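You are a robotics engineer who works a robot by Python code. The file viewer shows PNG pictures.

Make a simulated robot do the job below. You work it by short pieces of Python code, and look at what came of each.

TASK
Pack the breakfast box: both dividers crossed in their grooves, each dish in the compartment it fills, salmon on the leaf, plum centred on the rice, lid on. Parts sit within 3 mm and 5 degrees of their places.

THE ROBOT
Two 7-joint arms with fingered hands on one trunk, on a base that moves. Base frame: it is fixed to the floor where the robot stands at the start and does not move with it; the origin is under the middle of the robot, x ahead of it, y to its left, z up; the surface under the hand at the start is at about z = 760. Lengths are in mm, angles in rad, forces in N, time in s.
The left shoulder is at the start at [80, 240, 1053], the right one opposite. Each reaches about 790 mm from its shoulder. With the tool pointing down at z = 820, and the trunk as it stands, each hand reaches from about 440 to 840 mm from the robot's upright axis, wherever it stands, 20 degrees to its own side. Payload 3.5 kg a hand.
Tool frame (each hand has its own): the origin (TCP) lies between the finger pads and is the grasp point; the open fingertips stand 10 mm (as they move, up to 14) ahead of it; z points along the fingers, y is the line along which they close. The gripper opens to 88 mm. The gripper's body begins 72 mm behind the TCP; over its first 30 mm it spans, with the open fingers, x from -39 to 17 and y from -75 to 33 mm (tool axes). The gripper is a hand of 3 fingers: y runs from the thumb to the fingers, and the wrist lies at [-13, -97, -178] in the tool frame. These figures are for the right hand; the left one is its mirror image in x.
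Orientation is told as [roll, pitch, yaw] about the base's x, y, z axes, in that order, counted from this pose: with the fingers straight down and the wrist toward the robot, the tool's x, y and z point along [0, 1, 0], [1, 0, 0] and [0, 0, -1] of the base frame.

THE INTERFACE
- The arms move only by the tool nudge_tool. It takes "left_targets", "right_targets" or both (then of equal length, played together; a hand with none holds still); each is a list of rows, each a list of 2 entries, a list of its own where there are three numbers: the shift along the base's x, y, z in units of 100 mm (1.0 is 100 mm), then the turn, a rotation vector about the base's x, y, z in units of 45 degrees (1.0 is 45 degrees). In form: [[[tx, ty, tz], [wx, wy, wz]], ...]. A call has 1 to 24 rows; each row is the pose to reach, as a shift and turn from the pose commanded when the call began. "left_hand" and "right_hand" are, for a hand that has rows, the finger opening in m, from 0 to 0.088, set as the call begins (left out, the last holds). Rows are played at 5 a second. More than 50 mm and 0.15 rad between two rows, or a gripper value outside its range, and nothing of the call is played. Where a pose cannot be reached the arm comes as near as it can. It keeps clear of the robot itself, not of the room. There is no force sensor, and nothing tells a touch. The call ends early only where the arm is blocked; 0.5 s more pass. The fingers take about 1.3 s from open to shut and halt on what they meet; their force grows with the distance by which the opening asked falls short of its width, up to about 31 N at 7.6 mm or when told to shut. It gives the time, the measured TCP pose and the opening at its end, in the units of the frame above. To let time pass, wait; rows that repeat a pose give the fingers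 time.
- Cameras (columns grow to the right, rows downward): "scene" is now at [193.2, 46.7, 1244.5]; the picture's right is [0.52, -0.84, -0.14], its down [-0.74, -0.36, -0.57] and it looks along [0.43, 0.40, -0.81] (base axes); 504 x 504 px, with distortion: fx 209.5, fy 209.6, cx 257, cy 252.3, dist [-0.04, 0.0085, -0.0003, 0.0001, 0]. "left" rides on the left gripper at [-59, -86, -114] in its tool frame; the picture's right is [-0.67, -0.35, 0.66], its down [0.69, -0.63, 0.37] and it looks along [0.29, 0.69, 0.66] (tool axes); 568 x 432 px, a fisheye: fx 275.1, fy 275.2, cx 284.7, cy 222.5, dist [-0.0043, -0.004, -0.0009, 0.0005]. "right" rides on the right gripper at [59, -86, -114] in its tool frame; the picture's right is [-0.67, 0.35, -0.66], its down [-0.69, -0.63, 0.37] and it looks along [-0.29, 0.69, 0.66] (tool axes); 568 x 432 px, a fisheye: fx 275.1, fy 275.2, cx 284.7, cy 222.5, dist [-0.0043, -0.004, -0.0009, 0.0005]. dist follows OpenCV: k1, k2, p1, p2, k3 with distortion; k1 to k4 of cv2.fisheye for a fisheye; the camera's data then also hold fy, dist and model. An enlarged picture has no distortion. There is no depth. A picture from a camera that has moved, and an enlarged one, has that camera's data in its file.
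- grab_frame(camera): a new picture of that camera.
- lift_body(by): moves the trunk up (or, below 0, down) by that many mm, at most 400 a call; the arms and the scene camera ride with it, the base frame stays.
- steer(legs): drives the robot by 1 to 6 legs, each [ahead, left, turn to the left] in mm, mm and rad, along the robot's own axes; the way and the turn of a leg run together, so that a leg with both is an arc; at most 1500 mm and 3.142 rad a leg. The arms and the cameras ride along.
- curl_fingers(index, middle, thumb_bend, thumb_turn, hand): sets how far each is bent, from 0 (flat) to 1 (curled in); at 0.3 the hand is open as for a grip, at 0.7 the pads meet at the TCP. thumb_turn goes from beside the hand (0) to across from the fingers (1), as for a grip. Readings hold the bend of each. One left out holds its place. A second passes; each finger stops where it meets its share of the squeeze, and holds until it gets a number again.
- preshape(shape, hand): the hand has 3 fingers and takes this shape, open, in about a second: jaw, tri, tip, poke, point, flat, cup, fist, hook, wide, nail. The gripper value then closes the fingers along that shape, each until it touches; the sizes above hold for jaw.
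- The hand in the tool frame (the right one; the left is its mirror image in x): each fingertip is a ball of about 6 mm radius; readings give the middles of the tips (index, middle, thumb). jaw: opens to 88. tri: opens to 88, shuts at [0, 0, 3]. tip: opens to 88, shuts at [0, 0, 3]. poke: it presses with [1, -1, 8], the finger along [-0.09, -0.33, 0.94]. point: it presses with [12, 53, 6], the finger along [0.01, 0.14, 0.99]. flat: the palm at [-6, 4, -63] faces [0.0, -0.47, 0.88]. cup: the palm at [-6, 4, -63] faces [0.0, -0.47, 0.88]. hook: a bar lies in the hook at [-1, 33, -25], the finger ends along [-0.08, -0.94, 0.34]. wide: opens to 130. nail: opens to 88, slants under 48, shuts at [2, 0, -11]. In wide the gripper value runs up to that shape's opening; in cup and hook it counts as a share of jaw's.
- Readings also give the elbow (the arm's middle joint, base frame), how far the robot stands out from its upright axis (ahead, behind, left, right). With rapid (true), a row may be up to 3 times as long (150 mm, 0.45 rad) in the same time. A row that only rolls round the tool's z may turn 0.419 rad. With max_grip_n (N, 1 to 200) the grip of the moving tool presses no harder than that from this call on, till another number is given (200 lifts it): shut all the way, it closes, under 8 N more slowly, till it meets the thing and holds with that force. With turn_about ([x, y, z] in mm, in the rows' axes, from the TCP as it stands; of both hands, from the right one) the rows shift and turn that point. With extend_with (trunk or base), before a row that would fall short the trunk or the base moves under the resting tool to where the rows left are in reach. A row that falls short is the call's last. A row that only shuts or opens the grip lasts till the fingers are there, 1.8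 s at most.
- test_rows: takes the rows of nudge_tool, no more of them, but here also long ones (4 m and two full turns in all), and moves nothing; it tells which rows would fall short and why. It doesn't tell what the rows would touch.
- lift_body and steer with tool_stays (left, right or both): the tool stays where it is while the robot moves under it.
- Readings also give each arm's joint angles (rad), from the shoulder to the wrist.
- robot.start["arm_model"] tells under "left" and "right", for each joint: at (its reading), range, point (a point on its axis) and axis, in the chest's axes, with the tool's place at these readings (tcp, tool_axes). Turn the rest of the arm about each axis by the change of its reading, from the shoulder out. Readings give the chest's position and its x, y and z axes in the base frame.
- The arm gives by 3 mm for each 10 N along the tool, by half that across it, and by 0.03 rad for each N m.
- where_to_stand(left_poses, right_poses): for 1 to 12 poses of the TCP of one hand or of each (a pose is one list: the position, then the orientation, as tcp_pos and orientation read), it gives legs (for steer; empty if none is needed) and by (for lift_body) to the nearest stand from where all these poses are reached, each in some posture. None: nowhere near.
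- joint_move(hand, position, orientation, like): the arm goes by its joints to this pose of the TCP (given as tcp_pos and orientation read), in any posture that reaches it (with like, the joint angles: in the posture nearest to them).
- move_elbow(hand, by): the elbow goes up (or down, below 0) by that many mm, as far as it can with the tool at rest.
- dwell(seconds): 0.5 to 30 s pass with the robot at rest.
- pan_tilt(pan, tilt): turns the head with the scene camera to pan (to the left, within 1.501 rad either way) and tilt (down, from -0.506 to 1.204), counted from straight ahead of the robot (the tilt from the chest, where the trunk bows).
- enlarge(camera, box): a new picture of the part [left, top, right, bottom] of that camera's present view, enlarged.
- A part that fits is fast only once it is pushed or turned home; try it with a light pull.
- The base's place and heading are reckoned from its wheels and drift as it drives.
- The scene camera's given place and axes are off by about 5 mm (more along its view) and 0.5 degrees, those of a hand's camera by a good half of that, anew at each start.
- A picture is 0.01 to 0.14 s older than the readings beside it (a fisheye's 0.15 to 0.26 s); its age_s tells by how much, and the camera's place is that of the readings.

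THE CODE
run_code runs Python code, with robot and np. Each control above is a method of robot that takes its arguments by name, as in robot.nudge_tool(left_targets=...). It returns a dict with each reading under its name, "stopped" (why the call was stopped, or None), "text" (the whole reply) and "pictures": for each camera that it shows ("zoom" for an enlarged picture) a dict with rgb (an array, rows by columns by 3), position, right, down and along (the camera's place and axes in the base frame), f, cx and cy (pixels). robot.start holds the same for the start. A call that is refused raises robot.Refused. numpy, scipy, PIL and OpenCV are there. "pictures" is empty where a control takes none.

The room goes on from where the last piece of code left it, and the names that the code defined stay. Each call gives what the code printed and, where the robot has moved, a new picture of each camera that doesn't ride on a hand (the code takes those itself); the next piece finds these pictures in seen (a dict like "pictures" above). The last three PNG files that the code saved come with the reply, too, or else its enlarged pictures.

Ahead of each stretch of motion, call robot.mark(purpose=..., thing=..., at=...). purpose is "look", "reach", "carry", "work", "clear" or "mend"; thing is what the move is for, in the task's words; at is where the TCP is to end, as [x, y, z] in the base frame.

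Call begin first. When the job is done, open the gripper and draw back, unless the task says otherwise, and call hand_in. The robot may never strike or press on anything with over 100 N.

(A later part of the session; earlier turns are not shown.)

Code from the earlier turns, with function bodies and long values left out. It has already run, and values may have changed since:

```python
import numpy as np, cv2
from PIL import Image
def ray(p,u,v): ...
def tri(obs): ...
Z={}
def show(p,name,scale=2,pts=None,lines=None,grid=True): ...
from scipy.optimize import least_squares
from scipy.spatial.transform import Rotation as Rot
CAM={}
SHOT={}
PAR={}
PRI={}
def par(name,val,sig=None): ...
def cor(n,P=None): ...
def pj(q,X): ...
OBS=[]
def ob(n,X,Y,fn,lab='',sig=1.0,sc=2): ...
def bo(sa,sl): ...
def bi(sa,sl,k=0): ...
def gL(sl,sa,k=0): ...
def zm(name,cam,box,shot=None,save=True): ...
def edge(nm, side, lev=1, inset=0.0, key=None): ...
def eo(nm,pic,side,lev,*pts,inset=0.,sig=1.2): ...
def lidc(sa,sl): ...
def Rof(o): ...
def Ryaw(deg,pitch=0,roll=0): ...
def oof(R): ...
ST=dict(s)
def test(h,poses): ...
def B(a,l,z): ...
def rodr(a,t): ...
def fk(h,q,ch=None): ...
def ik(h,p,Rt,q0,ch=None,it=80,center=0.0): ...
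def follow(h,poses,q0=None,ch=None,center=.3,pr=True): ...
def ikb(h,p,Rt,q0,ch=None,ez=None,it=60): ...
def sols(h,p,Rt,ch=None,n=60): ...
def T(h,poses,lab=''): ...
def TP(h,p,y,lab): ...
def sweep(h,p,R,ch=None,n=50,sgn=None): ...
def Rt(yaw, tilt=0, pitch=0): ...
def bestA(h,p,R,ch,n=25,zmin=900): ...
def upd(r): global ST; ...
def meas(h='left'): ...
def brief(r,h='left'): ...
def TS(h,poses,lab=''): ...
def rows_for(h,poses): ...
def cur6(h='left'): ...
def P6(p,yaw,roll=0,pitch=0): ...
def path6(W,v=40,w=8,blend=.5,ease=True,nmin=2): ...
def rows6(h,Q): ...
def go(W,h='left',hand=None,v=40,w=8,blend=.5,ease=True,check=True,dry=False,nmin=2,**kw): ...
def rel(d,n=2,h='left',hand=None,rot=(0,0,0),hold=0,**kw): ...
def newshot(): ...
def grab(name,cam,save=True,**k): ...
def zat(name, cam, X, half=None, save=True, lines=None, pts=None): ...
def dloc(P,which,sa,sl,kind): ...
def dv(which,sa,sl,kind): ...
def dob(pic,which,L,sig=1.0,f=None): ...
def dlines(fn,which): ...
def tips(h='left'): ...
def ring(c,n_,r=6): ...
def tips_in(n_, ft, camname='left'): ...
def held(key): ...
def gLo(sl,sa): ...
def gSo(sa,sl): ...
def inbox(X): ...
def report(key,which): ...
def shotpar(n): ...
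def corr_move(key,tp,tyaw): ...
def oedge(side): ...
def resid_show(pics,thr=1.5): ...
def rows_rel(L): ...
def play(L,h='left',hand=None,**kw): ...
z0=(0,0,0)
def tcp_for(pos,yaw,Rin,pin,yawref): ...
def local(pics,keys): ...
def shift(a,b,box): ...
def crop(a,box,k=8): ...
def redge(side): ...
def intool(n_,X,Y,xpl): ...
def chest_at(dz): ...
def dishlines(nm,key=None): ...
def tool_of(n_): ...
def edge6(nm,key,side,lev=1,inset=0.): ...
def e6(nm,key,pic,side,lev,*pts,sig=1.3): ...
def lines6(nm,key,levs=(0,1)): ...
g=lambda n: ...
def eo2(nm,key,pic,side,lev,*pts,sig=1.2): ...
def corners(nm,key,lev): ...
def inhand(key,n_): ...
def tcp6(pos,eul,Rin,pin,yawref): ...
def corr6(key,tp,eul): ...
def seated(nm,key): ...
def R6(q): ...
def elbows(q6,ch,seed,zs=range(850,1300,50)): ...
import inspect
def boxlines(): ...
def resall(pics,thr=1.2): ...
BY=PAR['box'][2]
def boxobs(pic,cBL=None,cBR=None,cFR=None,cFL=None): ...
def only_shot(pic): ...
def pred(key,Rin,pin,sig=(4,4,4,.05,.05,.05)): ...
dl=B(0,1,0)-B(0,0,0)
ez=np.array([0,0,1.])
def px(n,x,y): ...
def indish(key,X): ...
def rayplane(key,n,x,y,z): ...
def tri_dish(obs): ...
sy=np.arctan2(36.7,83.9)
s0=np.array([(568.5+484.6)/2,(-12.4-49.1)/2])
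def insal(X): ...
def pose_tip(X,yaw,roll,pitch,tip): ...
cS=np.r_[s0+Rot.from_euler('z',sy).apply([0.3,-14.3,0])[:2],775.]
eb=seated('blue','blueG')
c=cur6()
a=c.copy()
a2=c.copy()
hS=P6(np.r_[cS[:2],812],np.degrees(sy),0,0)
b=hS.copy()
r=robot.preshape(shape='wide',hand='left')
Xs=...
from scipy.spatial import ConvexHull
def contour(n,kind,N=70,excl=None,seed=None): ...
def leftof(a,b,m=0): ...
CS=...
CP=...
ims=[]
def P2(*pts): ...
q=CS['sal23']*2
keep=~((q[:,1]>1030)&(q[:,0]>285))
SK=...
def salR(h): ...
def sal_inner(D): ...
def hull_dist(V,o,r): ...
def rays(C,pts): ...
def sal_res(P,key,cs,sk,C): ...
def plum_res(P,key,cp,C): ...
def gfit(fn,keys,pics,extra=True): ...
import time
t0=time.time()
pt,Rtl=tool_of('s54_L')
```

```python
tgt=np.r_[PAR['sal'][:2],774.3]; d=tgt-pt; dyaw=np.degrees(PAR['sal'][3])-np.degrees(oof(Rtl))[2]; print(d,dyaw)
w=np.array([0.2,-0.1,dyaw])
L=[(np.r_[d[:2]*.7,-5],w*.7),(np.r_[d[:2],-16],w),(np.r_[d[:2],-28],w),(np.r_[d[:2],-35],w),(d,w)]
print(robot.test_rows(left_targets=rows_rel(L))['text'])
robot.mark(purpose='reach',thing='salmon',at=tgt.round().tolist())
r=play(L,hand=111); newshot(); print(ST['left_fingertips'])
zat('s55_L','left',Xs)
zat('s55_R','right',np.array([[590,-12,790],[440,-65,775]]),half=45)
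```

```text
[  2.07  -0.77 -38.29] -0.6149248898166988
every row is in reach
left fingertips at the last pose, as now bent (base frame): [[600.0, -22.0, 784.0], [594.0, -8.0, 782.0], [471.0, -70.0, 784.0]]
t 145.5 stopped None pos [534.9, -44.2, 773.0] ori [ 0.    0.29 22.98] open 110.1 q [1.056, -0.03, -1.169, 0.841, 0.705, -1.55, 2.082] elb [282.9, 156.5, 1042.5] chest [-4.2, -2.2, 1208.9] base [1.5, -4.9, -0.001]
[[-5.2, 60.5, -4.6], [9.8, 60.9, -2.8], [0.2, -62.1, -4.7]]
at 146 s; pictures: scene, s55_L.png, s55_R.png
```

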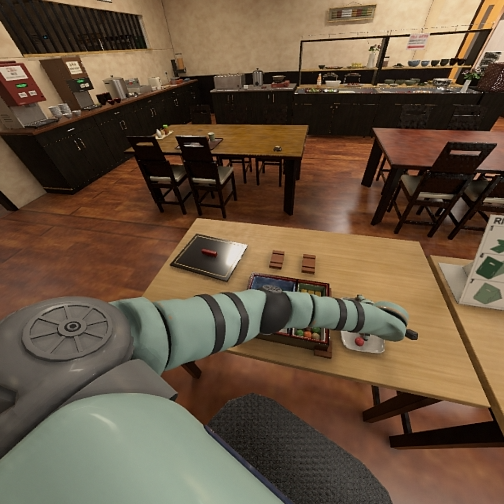

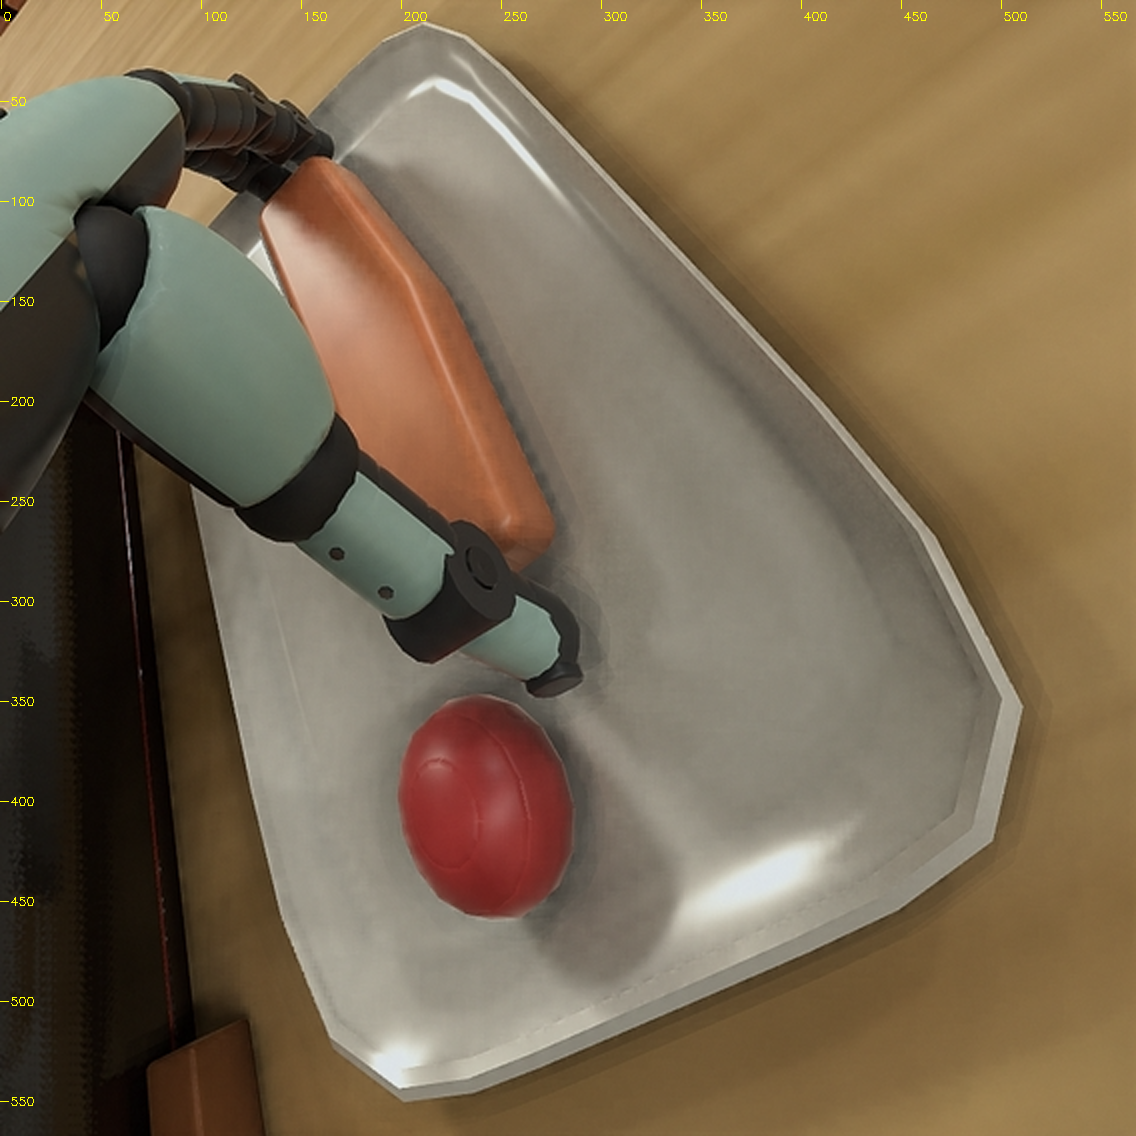

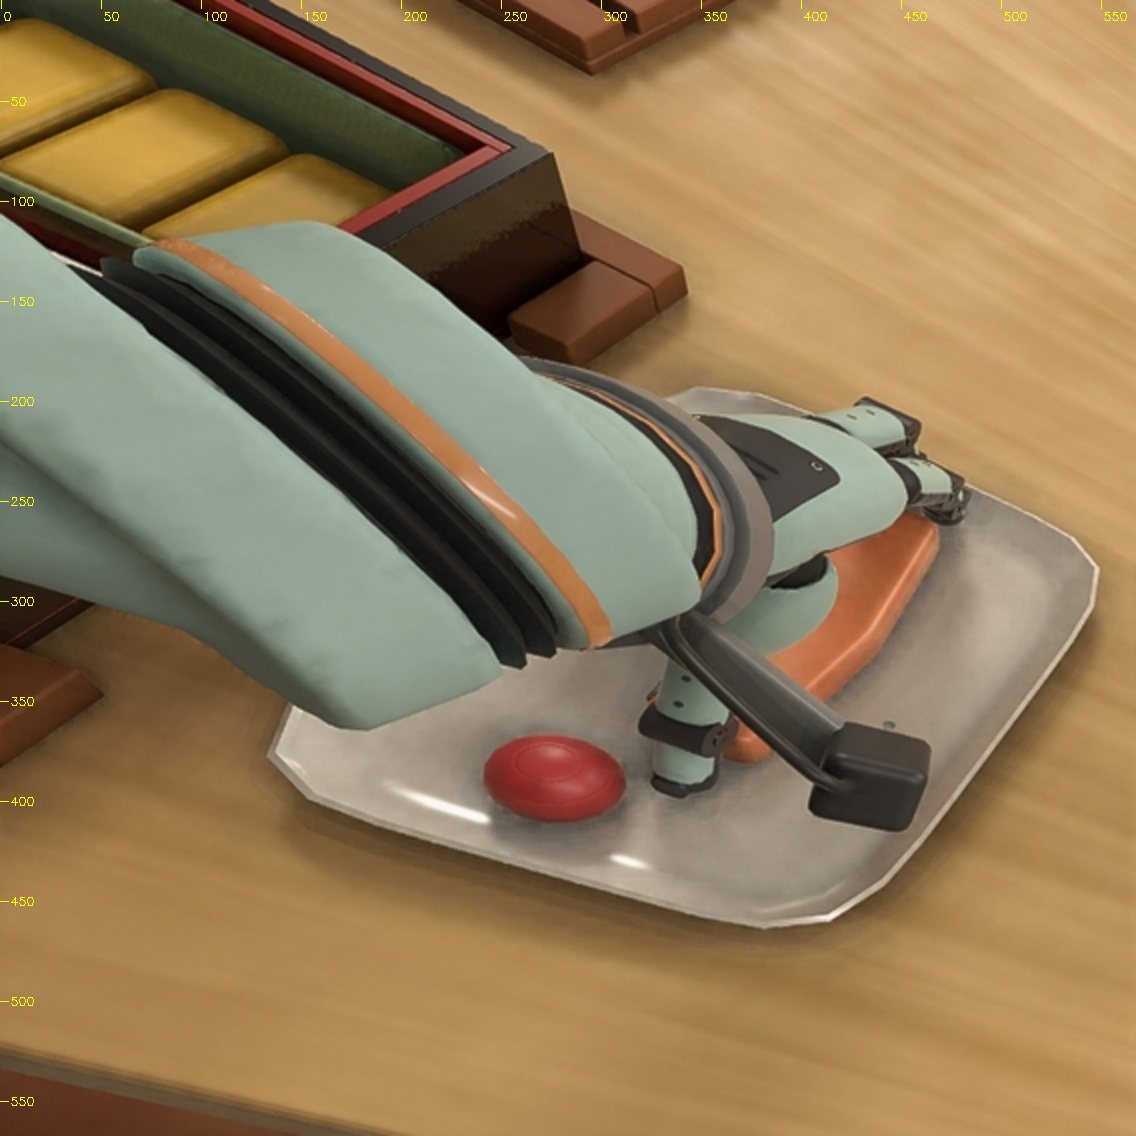

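```python
cs55={'s55_L':np.r_[P2((272,199),(290,180),(305,164),(335,161),(380,203),(420,255),(455,305),(490,382),(520,447),(548,505),(553,535),(535,558))]}
cp55={'s55_L':contour('s55_L','pl',30,seed=(485,805))}
gfit(lambda P,C: sal_res(P,'sal',cs55,[('s55_L',261,220,1,1)],C)+plum_res(P,'plum',cp55,C),[],['s55_L'],extra=False)
pt,Rtl=tool_of('s55_L'); h=PAR['sal']; tips=[salR(h).T@(pt+Rtl@np.array(f)-h[:3]) for f in ST['left_fingertips']]; print(np.round(tips,1))
```

```text
sh_left55 [0.732, 1.894, -0.631, -0.001, -0.001, -0.001] [0.25, 0.32, 0.34, 0.0, 0.0, 0.0]
cost 23.16852328192854 51
[[ 61.1  -5.   10.6]
 [ 61.5  10.    8.8]
 [-61.5   0.9  11.3]]
at 146 s; pictures: none, as the robot has not moved
```

```python
r=play([([0,0,0],z0)],hand=0,max_grip_n=10); print(ST['left_fingertips'])
robot.mark(purpose='carry',thing='salmon',at=B(60,51,786).round().tolist())
r=play([([0,0,4],z0),([0,0,12],z0),([0,0,24],z0),([0,0,32],z0)]); print(ST['left_fingertips']); newshot()
zat('s56_L','left',Xs+[0,0,30])
zat('s56_R','right',np.array([[590,-12,820],[440,-65,805]]),half=45)
```

```text
t 146.4 stopped None pos [535.1, -43.1, 774.0] ori [ 0.11 -0.29 22.8 ] open 105.4 q [1.058, -0.03, -1.171, 0.843, 0.7, -1.555, 2.087] elb [283.6, 155.5, 1042.5] chest [-4.3, -0.9, 1209.6] base [1.5, -4.9, -0.001]
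[[-4.9, 60.3, -4.0], [10.3, 57.2, 0.6], [-0.5, -60.8, -5.1]]
t 147.7 stopped None pos [534.6, -43.0, 804.2] ori [ 0.06  0.29 22.98] open 97.1 q [1.052, 0.019, -1.107, 0.99, 0.749, -1.696, 2.107] elb [291.3, 174.3, 1041.5] chest [-2.9, -2.4, 1208.7] base [1.5, -4.9, -0.001]
[[-4.8, 52.3, -0.8], [9.1, 50.8, 3.6], [-0.1, -51.8, 0.6]]
at 148 s; pictures: scene, s56_L.png, s56_R.png
```

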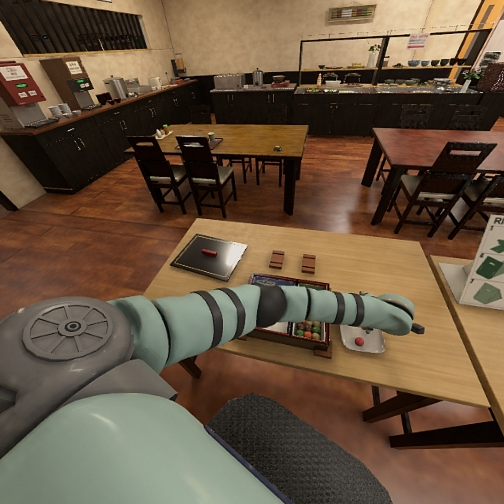

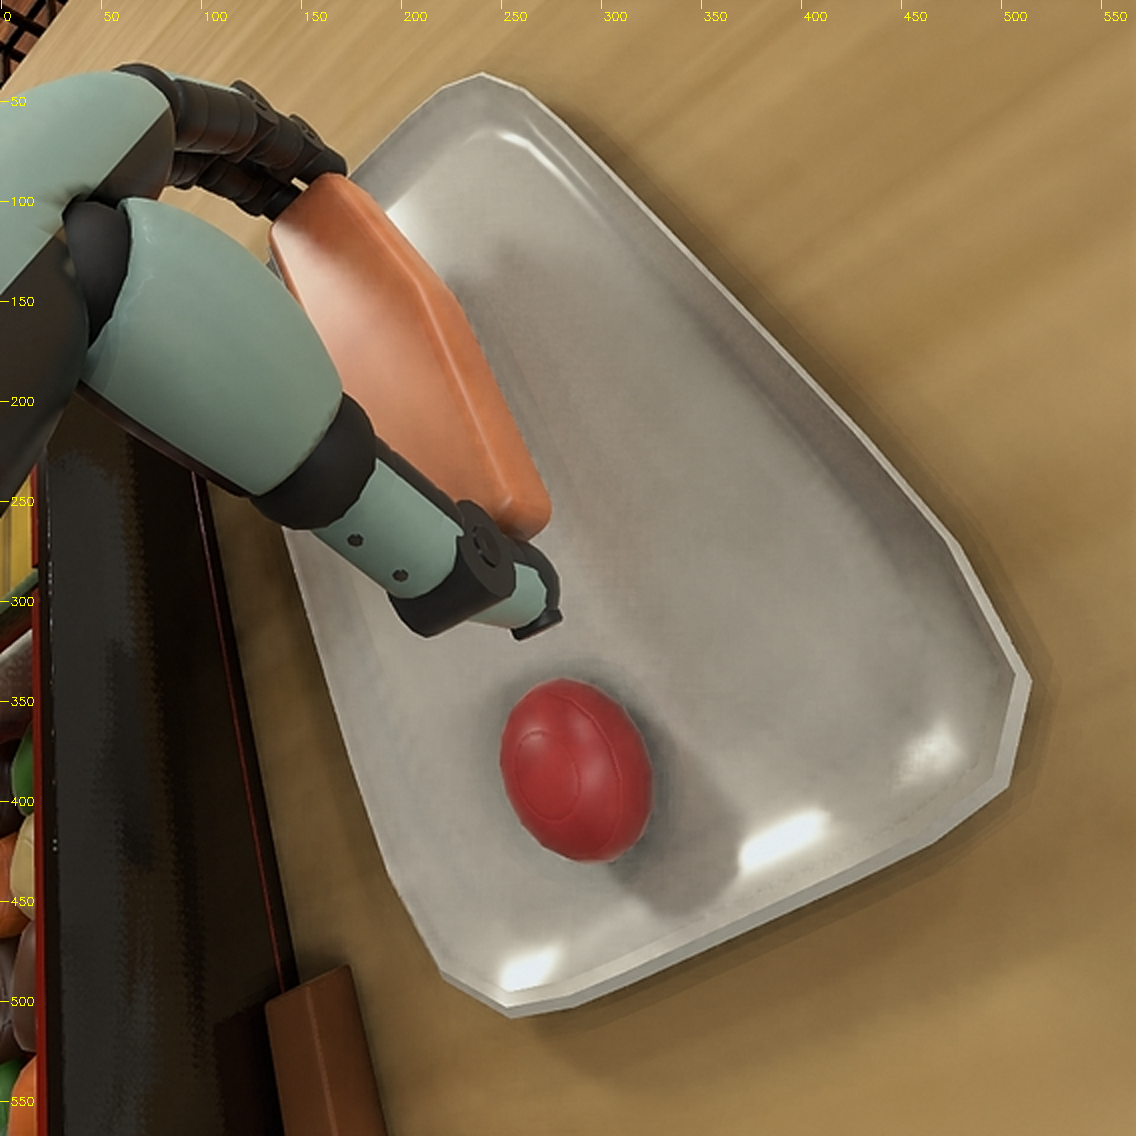

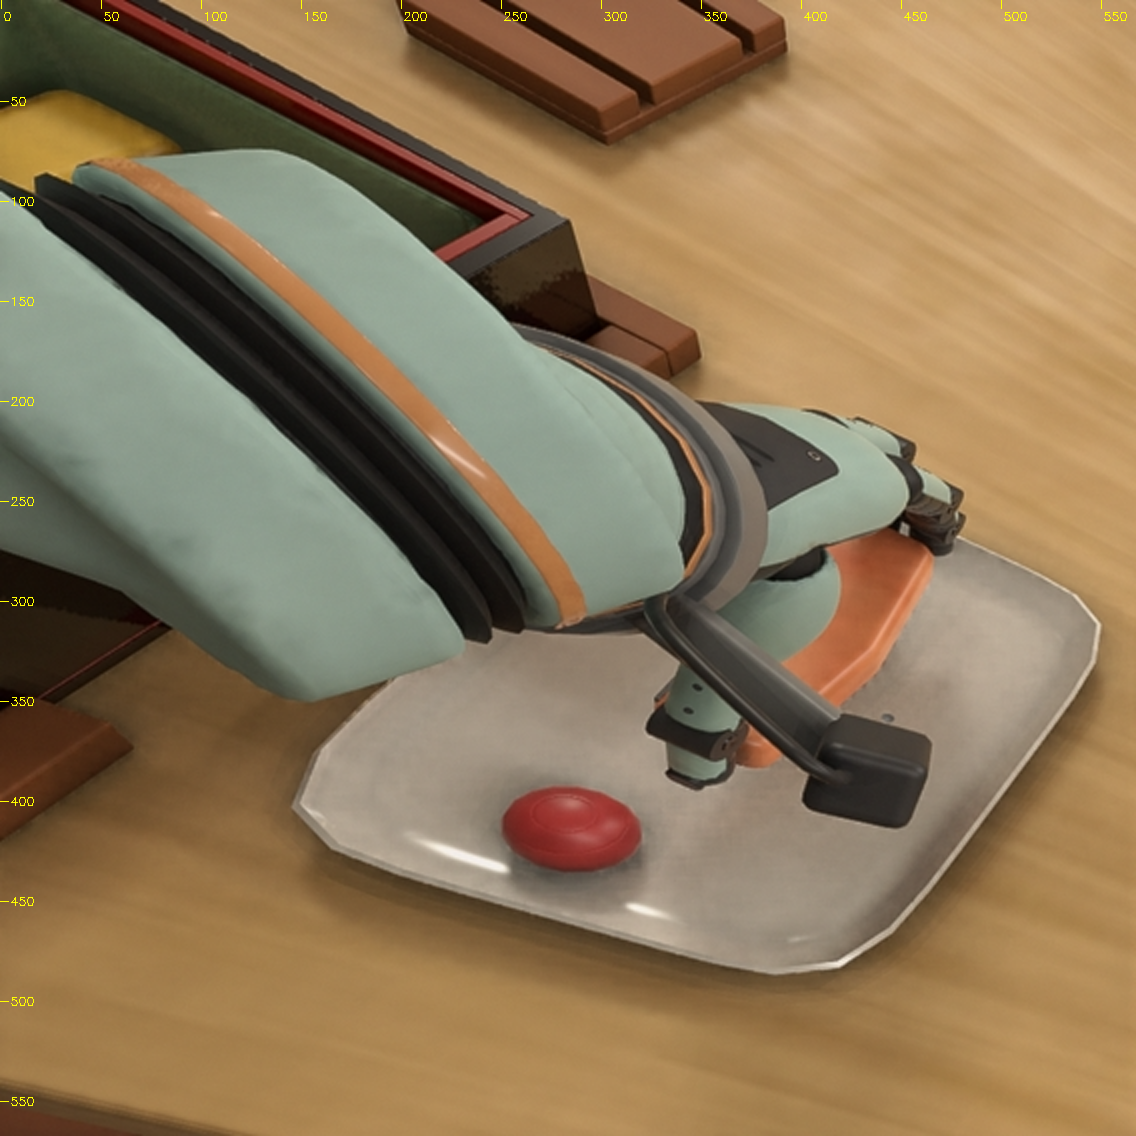

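```python
cs56={'s56_L':P2((278,217),(295,199),(312,181),(340,176),(380,211),(415,252),(455,297),(480,353),(510,418),(540,480),(551,512),(540,533)),
      's56_R':P2((905,535),(925,548),(933,575),(912,618),(885,665),(860,685),(835,705),(745,765),(765,766))}
cp56={'s56_L':contour('s56_L','pl',30,seed=(577,770)),'s56_R':contour('s56_R','pl',30,seed=(572,828))}
par('sal56',PAR['sal']+[0,0,29,0,0,0],[4,4,5,.05,.05,.08])
gfit(lambda P,C: sal_res(P,'sal56',cs56,[('s56_L',268,240,1,1),('s56_R',656,700,-1,1)],C)+plum_res(P,'plum',cp56,C),['sal56'],['s56_L','s56_R'],extra=False)
RinS,pinS=inhand('sal56','s56_L'); print(np.degrees(PAR['sal56'][3:]),'TCP in salmon',-RinS.T@pinS,'tips',(np.array(ST['left_fingertips'])-pinS)@RinS)
def sal_lines(key):
    h=PAR[key]; D=PAR['sal_d']; pl=[(D[0],D[1]),(-D[0],D[1]),(-D[0],D[1]-D[2]),(0,-D[1]),(D[0],D[1]-D[2]),(D[0],D[1])]
    return [[h[:3]+salR(h)@np.array([x,y,z]) for x,y in pl] for z in (0,D[3])]
tp=tips_in('s56_L',ST['left_fingertips']); pt,Rtl=tool_of('s56_L'); tp=[pt+Rtl@np.array(f) for f in ST['left_fingertips']]
show(cor('s56_L'),'o1',2,lines=sal_lines('sal56')+[ring(t,'s56_L') for t in tp]); show(cor('s56_R'),'o2',2,lines=sal_lines('sal56')+[ring(t,'s56_R') for t in tp])
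```

```text
sal56 [532.445, -45.333, 796.706, 0.465, 0.161, 0.018] [0.98, 1.18, 1.95, 0.01, 0.02, 0.03]
sh_left56 [0.901, 1.874, 0.336, -0.0, 0.001, 0.001] [0.35, 0.55, 0.67, 0.0, 0.0, 0.0]
sh_right56 [0.232, -0.507, -1.04, 0.001, -0.001, 0.0] [0.89, 0.69, 0.89, 0.0, 0.0, 0.0]
cost 30.457660882138946 105
[26.67  9.24  1.05] TCP in salmon [0.43 1.26 7.89] tips [[ 51.56  -6.81  16.84]
 [ 51.66   7.08  12.14]
 [-50.55   4.41  -0.75]]
at 148 s; pictures: o1.png, o2.png
```

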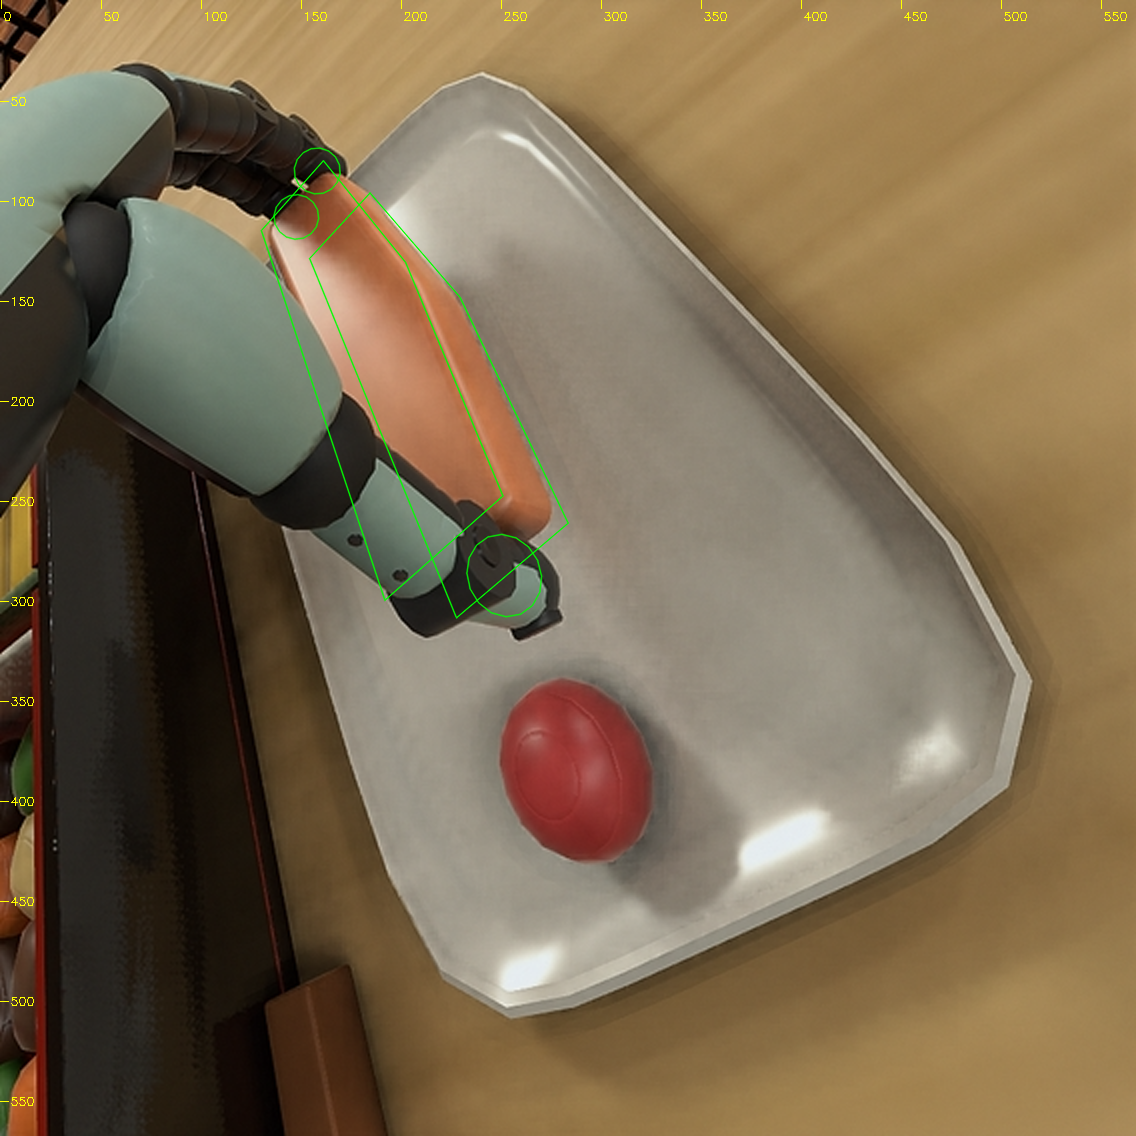

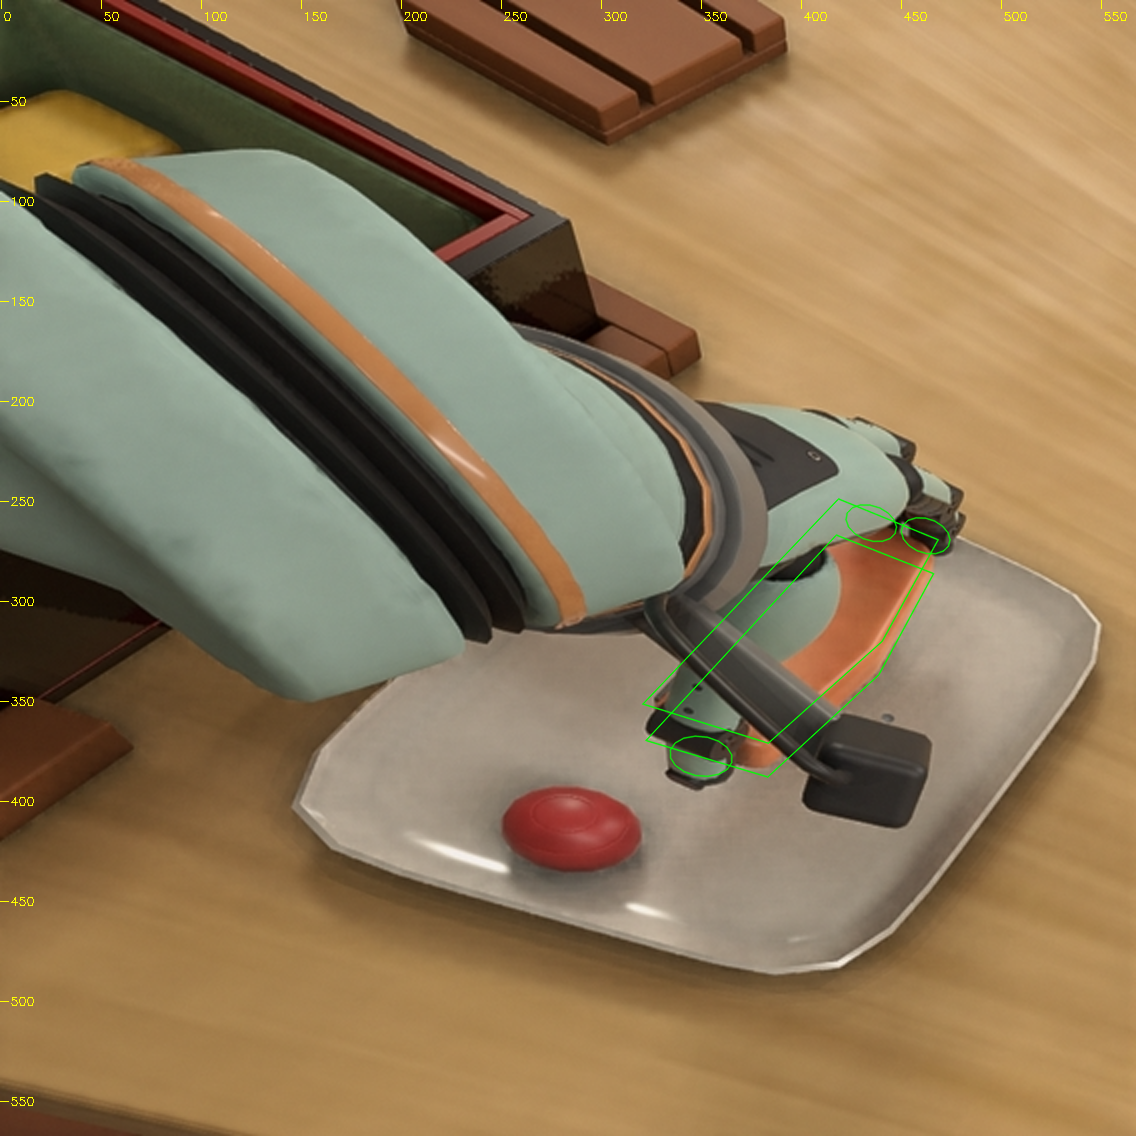

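```python
hovS=P6(B(60,51,832),np.degrees(BY)-90-1.0,0,0)
c=cur6(); u=c.copy(); u[2]=856; u[:2]+=(hovS[:2]-c[:2])*.05; m=hovS.copy(); m[2]=856
robot.mark(purpose='carry',thing='salmon',at=B(60,51,786).round().tolist())
r=go([u,m,hovS],v=33,w=7,blend=[(.7,.15),(.15,.9)]); newshot(); print(ST['left_fingertips'])
Xd=np.array([B(22,128,806),B(98,128,815),B(98,-28,815),B(22,-28,806),B(60,125,840),B(60,-20,840)])
zat('s57_L','left',Xd); zat('s57_S','scene',Xd,half=40); zat('s57_R','right',Xd,half=40)
```

```text
17 rows; err [ 0.48 -1.31  0.7   0.11 -0.34  0.07]
t 152.1 stopped None pos [479.1, 249.4, 832.7] ori [  0.11  -0.34 -71.56] open 77.0 q [0.836, 1.094, -1.096, 1.506, 2.1, -0.892, -0.761] elb [219.3, 471.5, 1118.9] chest [-3.3, -0.1, 1208.2] base [1.5, -4.9, -0.001]
[[-4.6, 43.4, 3.7], [9.7, 41.0, 4.0], [0.6, -47.0, 2.2]]
at 152 s; pictures: scene, s57_L.png, s57_S.png, s57_R.png
```

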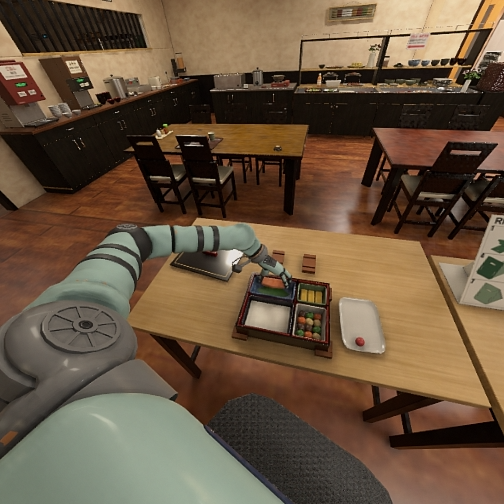

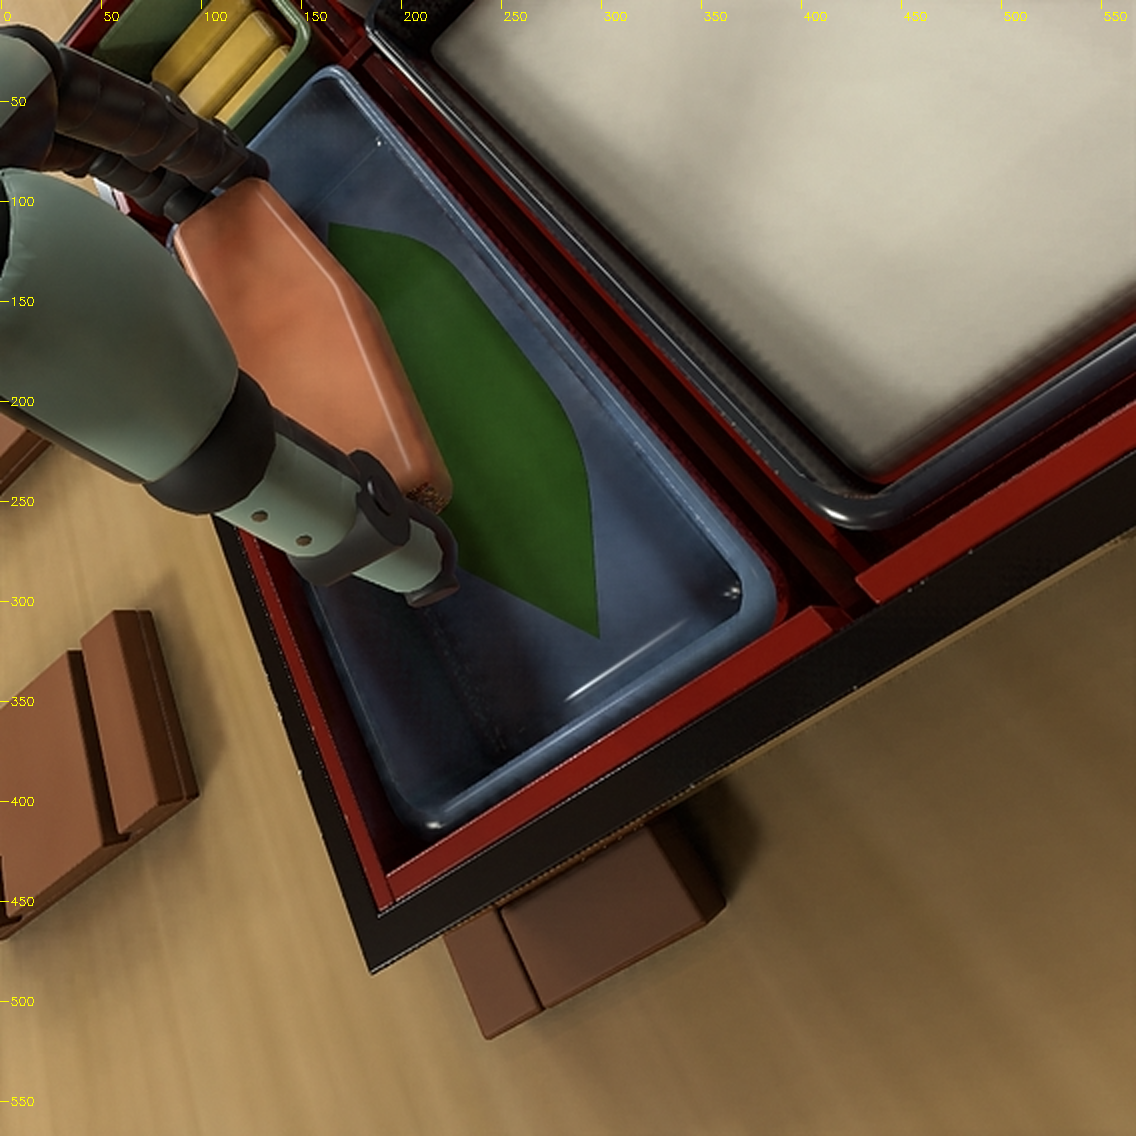

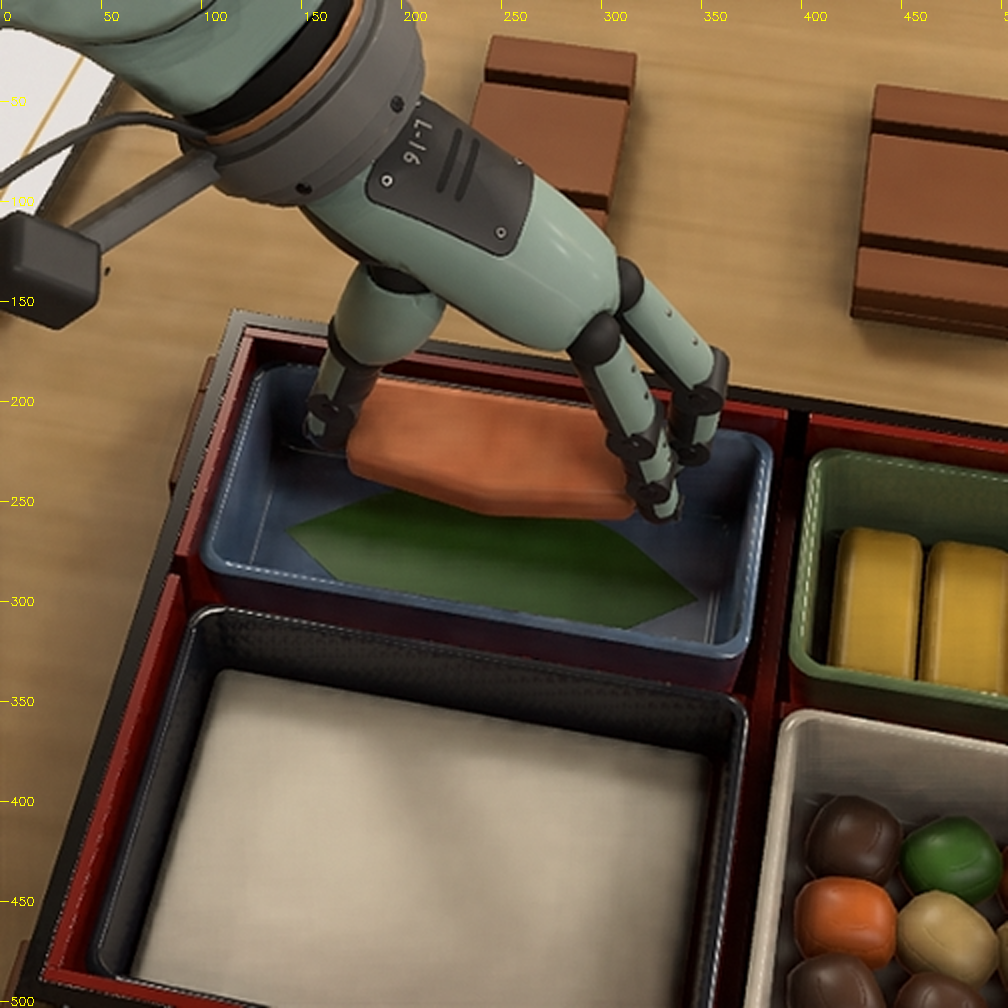

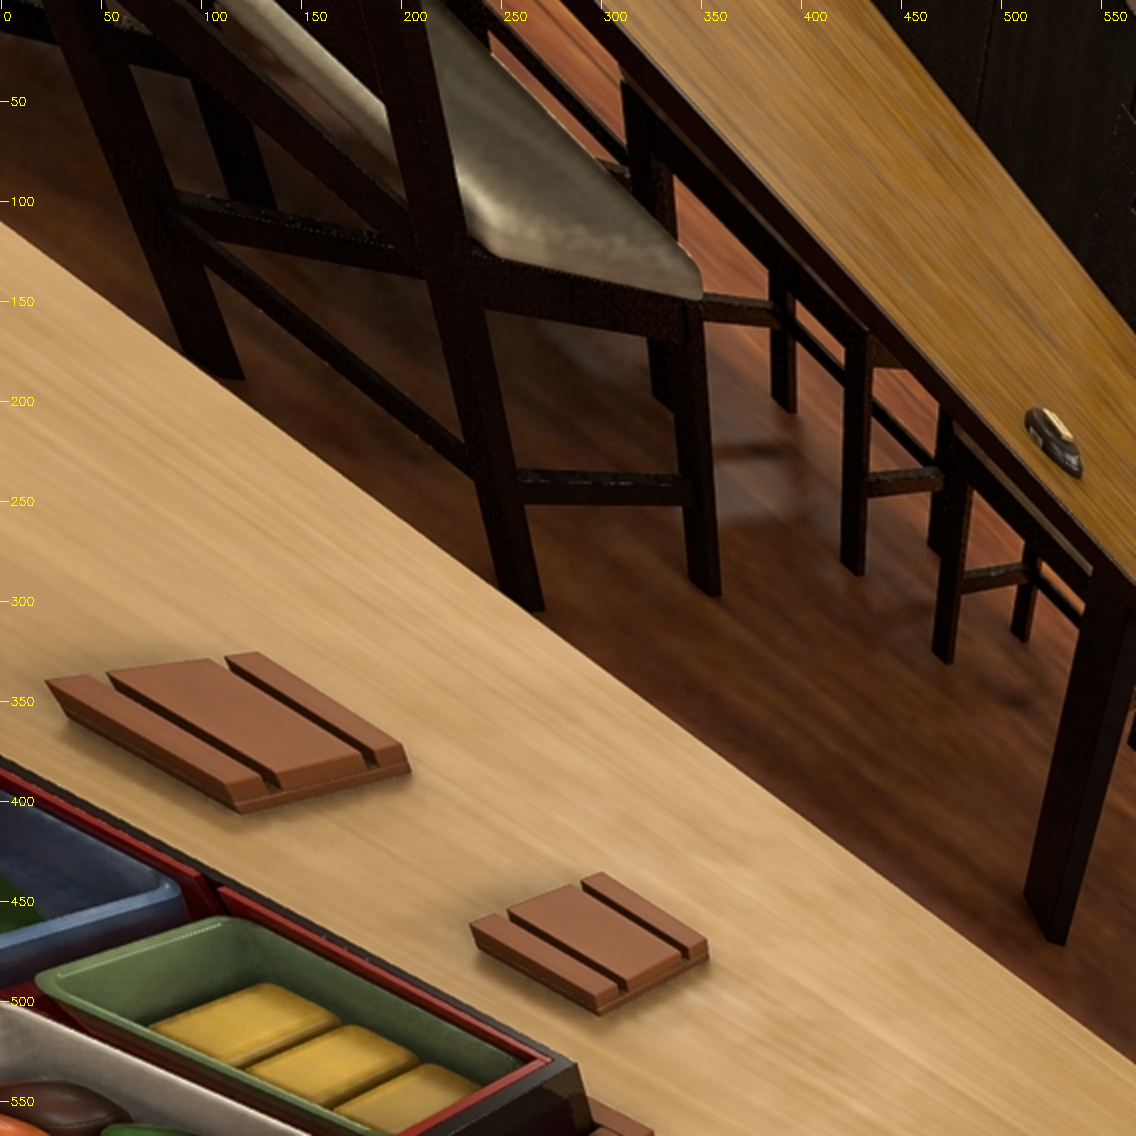

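```python
print(ST['text'][:1500])
ob('s57_L',371,974,bo(1,1),'boBL'); ob('s57_L',813,605,gL(1,1),'gL',2); ob('s57_L',856,579,gL(1,-1),'gL',2); ob('s57_L',386,877,bi(1,1),'biBL',2.5)
for x,y in [(1130,537),(700,782)]: ob('s57_L',x,y,oedge('L'),'oL',2)
for x,y in [(216,535),(300,773)]: ob('s57_L',x,y,oedge('B'),'oB',1.5)
for sd,pts,sg in (('R',[(250,141),(318,73)],1.5),('F',[(360,86),(550,322),(750,548)],2),('L',[(740,650),(480,810)],2)):
    for x,y in pts: ob('s57_L',x,y,eb(sd),'bG'+sd,sg)
boxobs('s57_S',(233,310))
for x,y in [(740,386),(1000,425)]: ob('s57_S',x,y,oedge('B'),'oB',1.5)
for x,y in [(150,575),(20,985)]: ob('s57_S',x,y,oedge('L'),'oL',1.5)
for sd,pts,sg in (('L',[(252,380),(203,540)],1.3),('R',[(772,460),(750,635)],1.3),('F',[(230,573),(710,656)],1.6)):
    for x,y in pts: ob('s57_S',x,y,eb(sd),'bG'+sd,sg)
local(['s57_L','s57_S'],[]); resall(['s57_L','s57_S'])
for lab,o in dict(leafL=[('s57_L',600,639),('s57_S',288,531)],leafR=[('s57_L',329,222),('s57_S',697,598)],bulge=[('s57_L',338,282),('s57_S',492,498)],nearR=[('s57_L',410,470),('s57_S',356,462)]).items():
    X,res=tri([px(*q) for q in o]); print(lab,inbox(X).round(1),np.round(res,1))
zm('s57_S2','scene',[256,268,296,308],save=False); show(cor('s57_S2'),'s57_S2',2)
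zm('s57_L2','left',[270,200,400,350],save=False); show(cor('s57_L2'),'s57_L2',2)
```

```text
time: 152.1
left_tcp_pos: [479.1, 249.4, 832.7]
left_orientation: [0.002, -0.006, -1.249]
left_opening: 77.0
left_shape: wide
left_bend: [0.35, 0.38, 0.35, 0.98]
left_fingertips: [[-4.6, 43.4, 3.7], [9.7, 41.0, 4.0], [0.6, -47.0, 2.2]]
left_joint angles: [0.836, 1.094, -1.096, 1.506, 2.1, -0.892, -0.761]
left_elbow: [219.3, 471.5, 1118.9]
right_tcp_pos: [438.4, -341.5, 1176.5]
right_orientation: [0.001, 0.002, 0.002]
right_opening: 87.5
right_shape: jaw
right_bend: [0.3, 0.3, 0.3, 0.97]
right_fingertips: [[4.8, 50.0, 2.5], [-8.8, 49.9, 3.3], [0.0, -50.5, 1.2]]
right_joint angles: [-0.005, 2.281, 0.201, 2.03, -1.536, 0.925, -2.702]
right_elbow: [77.9, -465.1, 1405.1]
left joints allow a turn about the tool's z of: [3.491, -0.349]
trunk travel left (down, up): [-284.0, 170.0]
robot x, y, heading: [1.5, -4.9, -0.001]
stands out: [515.0, 230.0, 534.0, 542.0]
chest position: [-3.3, -0.1, 1208.2]
chest axes: [[0.9968, 0.0, -0.0805], [0.0, 1.0, 0.0], [0.0805, 0.0, 0.9968]]
head pan, tilt: [0.569, 0.737]
  res s57_L gL [-1.09  2.29]
  res s57_L gL [-1.18  1.79]
sh_scene57 [0.3989, 0.1318, -0.3545, -0.0004, 0.001, -0.0] [0.53, 0.492, 0.628, 0.001, 0.001, 0.001]
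sh_left57 [0.399, 0.7756, -0.7215, -0.0006, -0.0001, -0.0007] [0.323, 0.406, 0.404, 0.001, 0.001, 0.001]
  r s57_L gL (813, 605) [-1.1  2.3]
  r s57_L gL (856, 579) [-1.2  1.8]
  r s57_L oL (1130, 537) [2.3]
  r s57_L bGR (318, 73) [1.6]
  r s57_L bGF (550, 322) [-3.7]
  r s57_L bGL (740, 650) [2.8]
  r s57_S oL (150, 575) [-1.5]
  r s57_S oL (20, 985) [-1.4]
  r s57_S bGR (772, 460) [2.2]
  r s57_S bGR (750, 635) [2.7]
  r s57_S bGF (230, 573) [-1.4]
leafL [ 61.6 111.6 773.2] [0.4 0.4]
leafR [ 60.3  -7.4 776.5] [0. 0.]
bulge [ 48.1  48.8 827.4] [0.6 0.6]
nearR [ 54.2  87.  826.4] [1.4 1.4]
at 152 s; pictures: s57_S2.png, s57_L2.png
```

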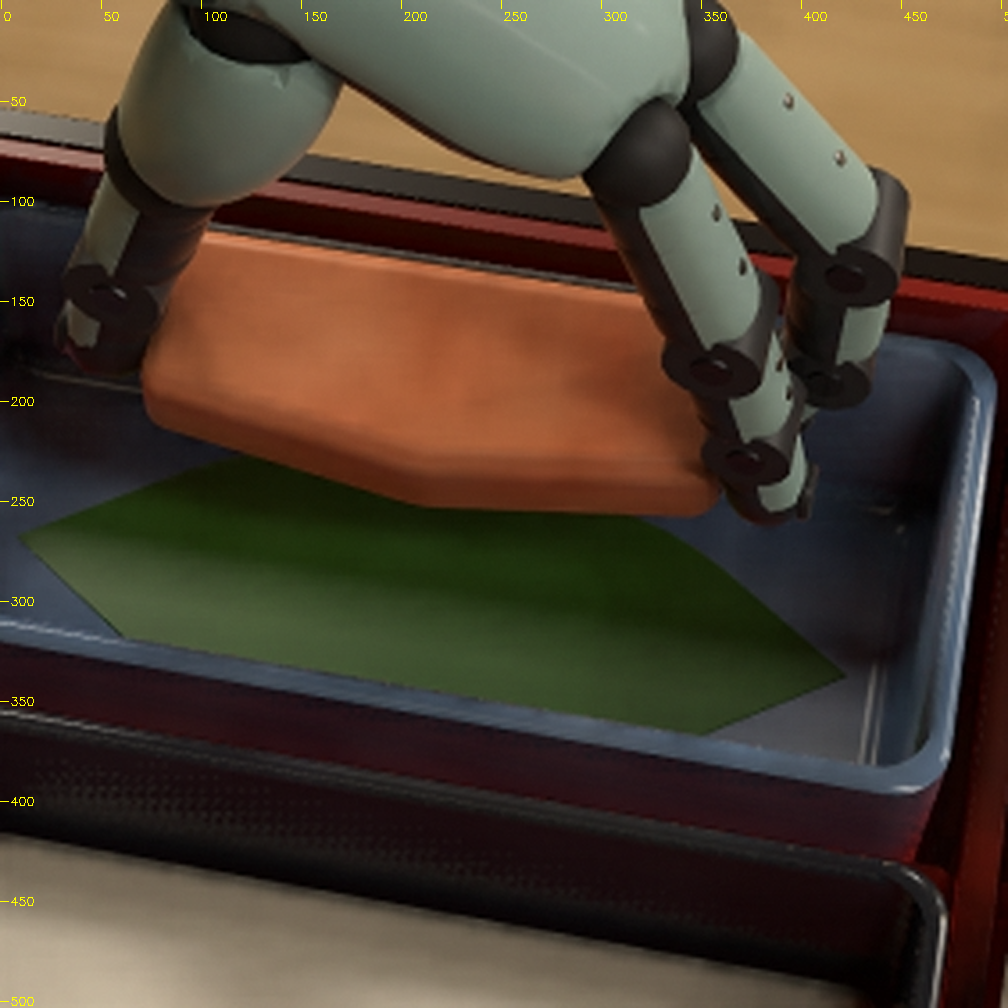

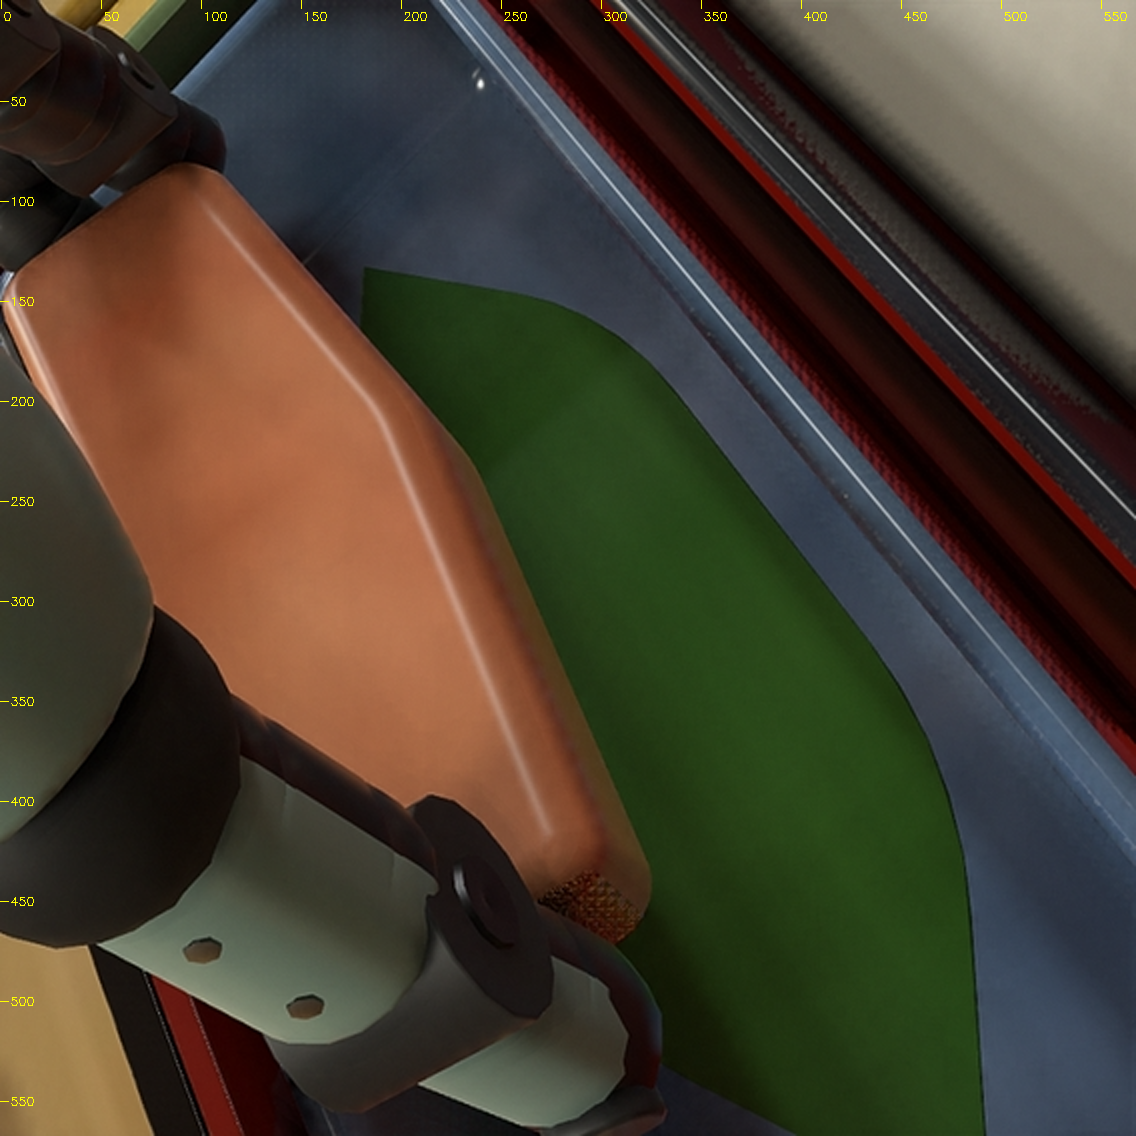

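```python
PAR['sal_d0']=PAR['sal_d'].copy()
par('sal_d',[39.5,17.5,29,20,3.4,35.3,1.7,17.3,1.2],[4,3,3,3,.3,4,.5,3,.3])
pt,Rtl=tool_of('s57_L'); par('sal57',[*(pt-[0,0,12]),np.radians(-71.5),0,0],[5,5,6,.08,.15,.15])
cs57={'s57_L2':P2((25,262),(100,212),(165,168),(190,163),(220,175),(290,252),(365,333),(420,398),(470,462),(510,545),(580,700),(645,850),(651,890),(632,930)),
      's57_S2':P2((143,385),(147,410),(165,423),(280,460),(410,503),(560,513),(690,516),(715,505),(152,345))}
def skin_line(P,C,key,n,pts):
    h=P[key]; D=P['sal_d']; A=h[:3]+salR(h)@np.array([0,D[1],D[7]]); dv=salR(h)[:,0]; out=[]
    for o,r in rays(C(n),P2(*pts)):
        nn=np.cross(r,dv); out.append((A-o)@nn/np.linalg.norm(nn)/0.5)
    return out
gfit(lambda P,C: sal_res(P,'sal57',cs57,[('s57_L',168,246,1,1)],C)+skin_line(P,C,'sal57','s57_S2',[(220,226),(420,254),(620,283)]),['sal57','sal_d'],['s57_L2','s57_S2'],extra=True)
print(inbox(PAR['sal57'][:3]),np.degrees(PAR['sal57'][3:]))
RinS,pinS=inhand('sal57','s57_L'); print('TCP in salmon',-RinS.T@pinS,'tips',(np.array(ST['left_fingertips'])-pinS)@RinS)
pt,Rtl=tool_of('s57_L'); tp=[pt+Rtl@np.array(f) for f in ST['left_fingertips']]
show(cor('s57_L2'),'o1',2,lines=sal_lines('sal57')+[ring(t,'s57_L2') for t in tp]); show(cor('s57_S2'),'o2',2,lines=sal_lines('sal57')+[ring(t,'s57_S2') for t in tp])
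```

```text
sal57 [483.381, 251.811, 816.378, -1.258, -0.055, 0.238] [0.75, 0.46, 1.0, 0.01, 0.02, 0.04]
sal_d [39.437, 15.796, 26.543, 17.55, 3.589, 35.747, 1.7, 15.699, 1.2] [0.41, 0.54, 1.06, 1.38, 0.31, 2.32, 0.5, 2.4, 0.3]
sh_left57 [0.279, 0.776, -0.726, -0.001, -0.0, -0.001] [0.32, 0.41, 0.4, 0.0, 0.0, 0.0]
sh_scene57 [0.283, 0.245, -0.398, -0.001, 0.001, -0.0] [0.5, 0.5, 0.64, 0.0, 0.0, 0.0]
cost 24.384521978143567 87
[ 64.85  50.46 816.38] [-72.09  -3.17  13.64]
TCP in salmon [ 1.32 -0.16 18.1 ] tips [[ 44.52  -5.58  13.39]
 [ 41.96   8.25   9.83]
 [-45.74  -0.01  18.23]]
at 152 s; pictures: o1.png, o2.png
```

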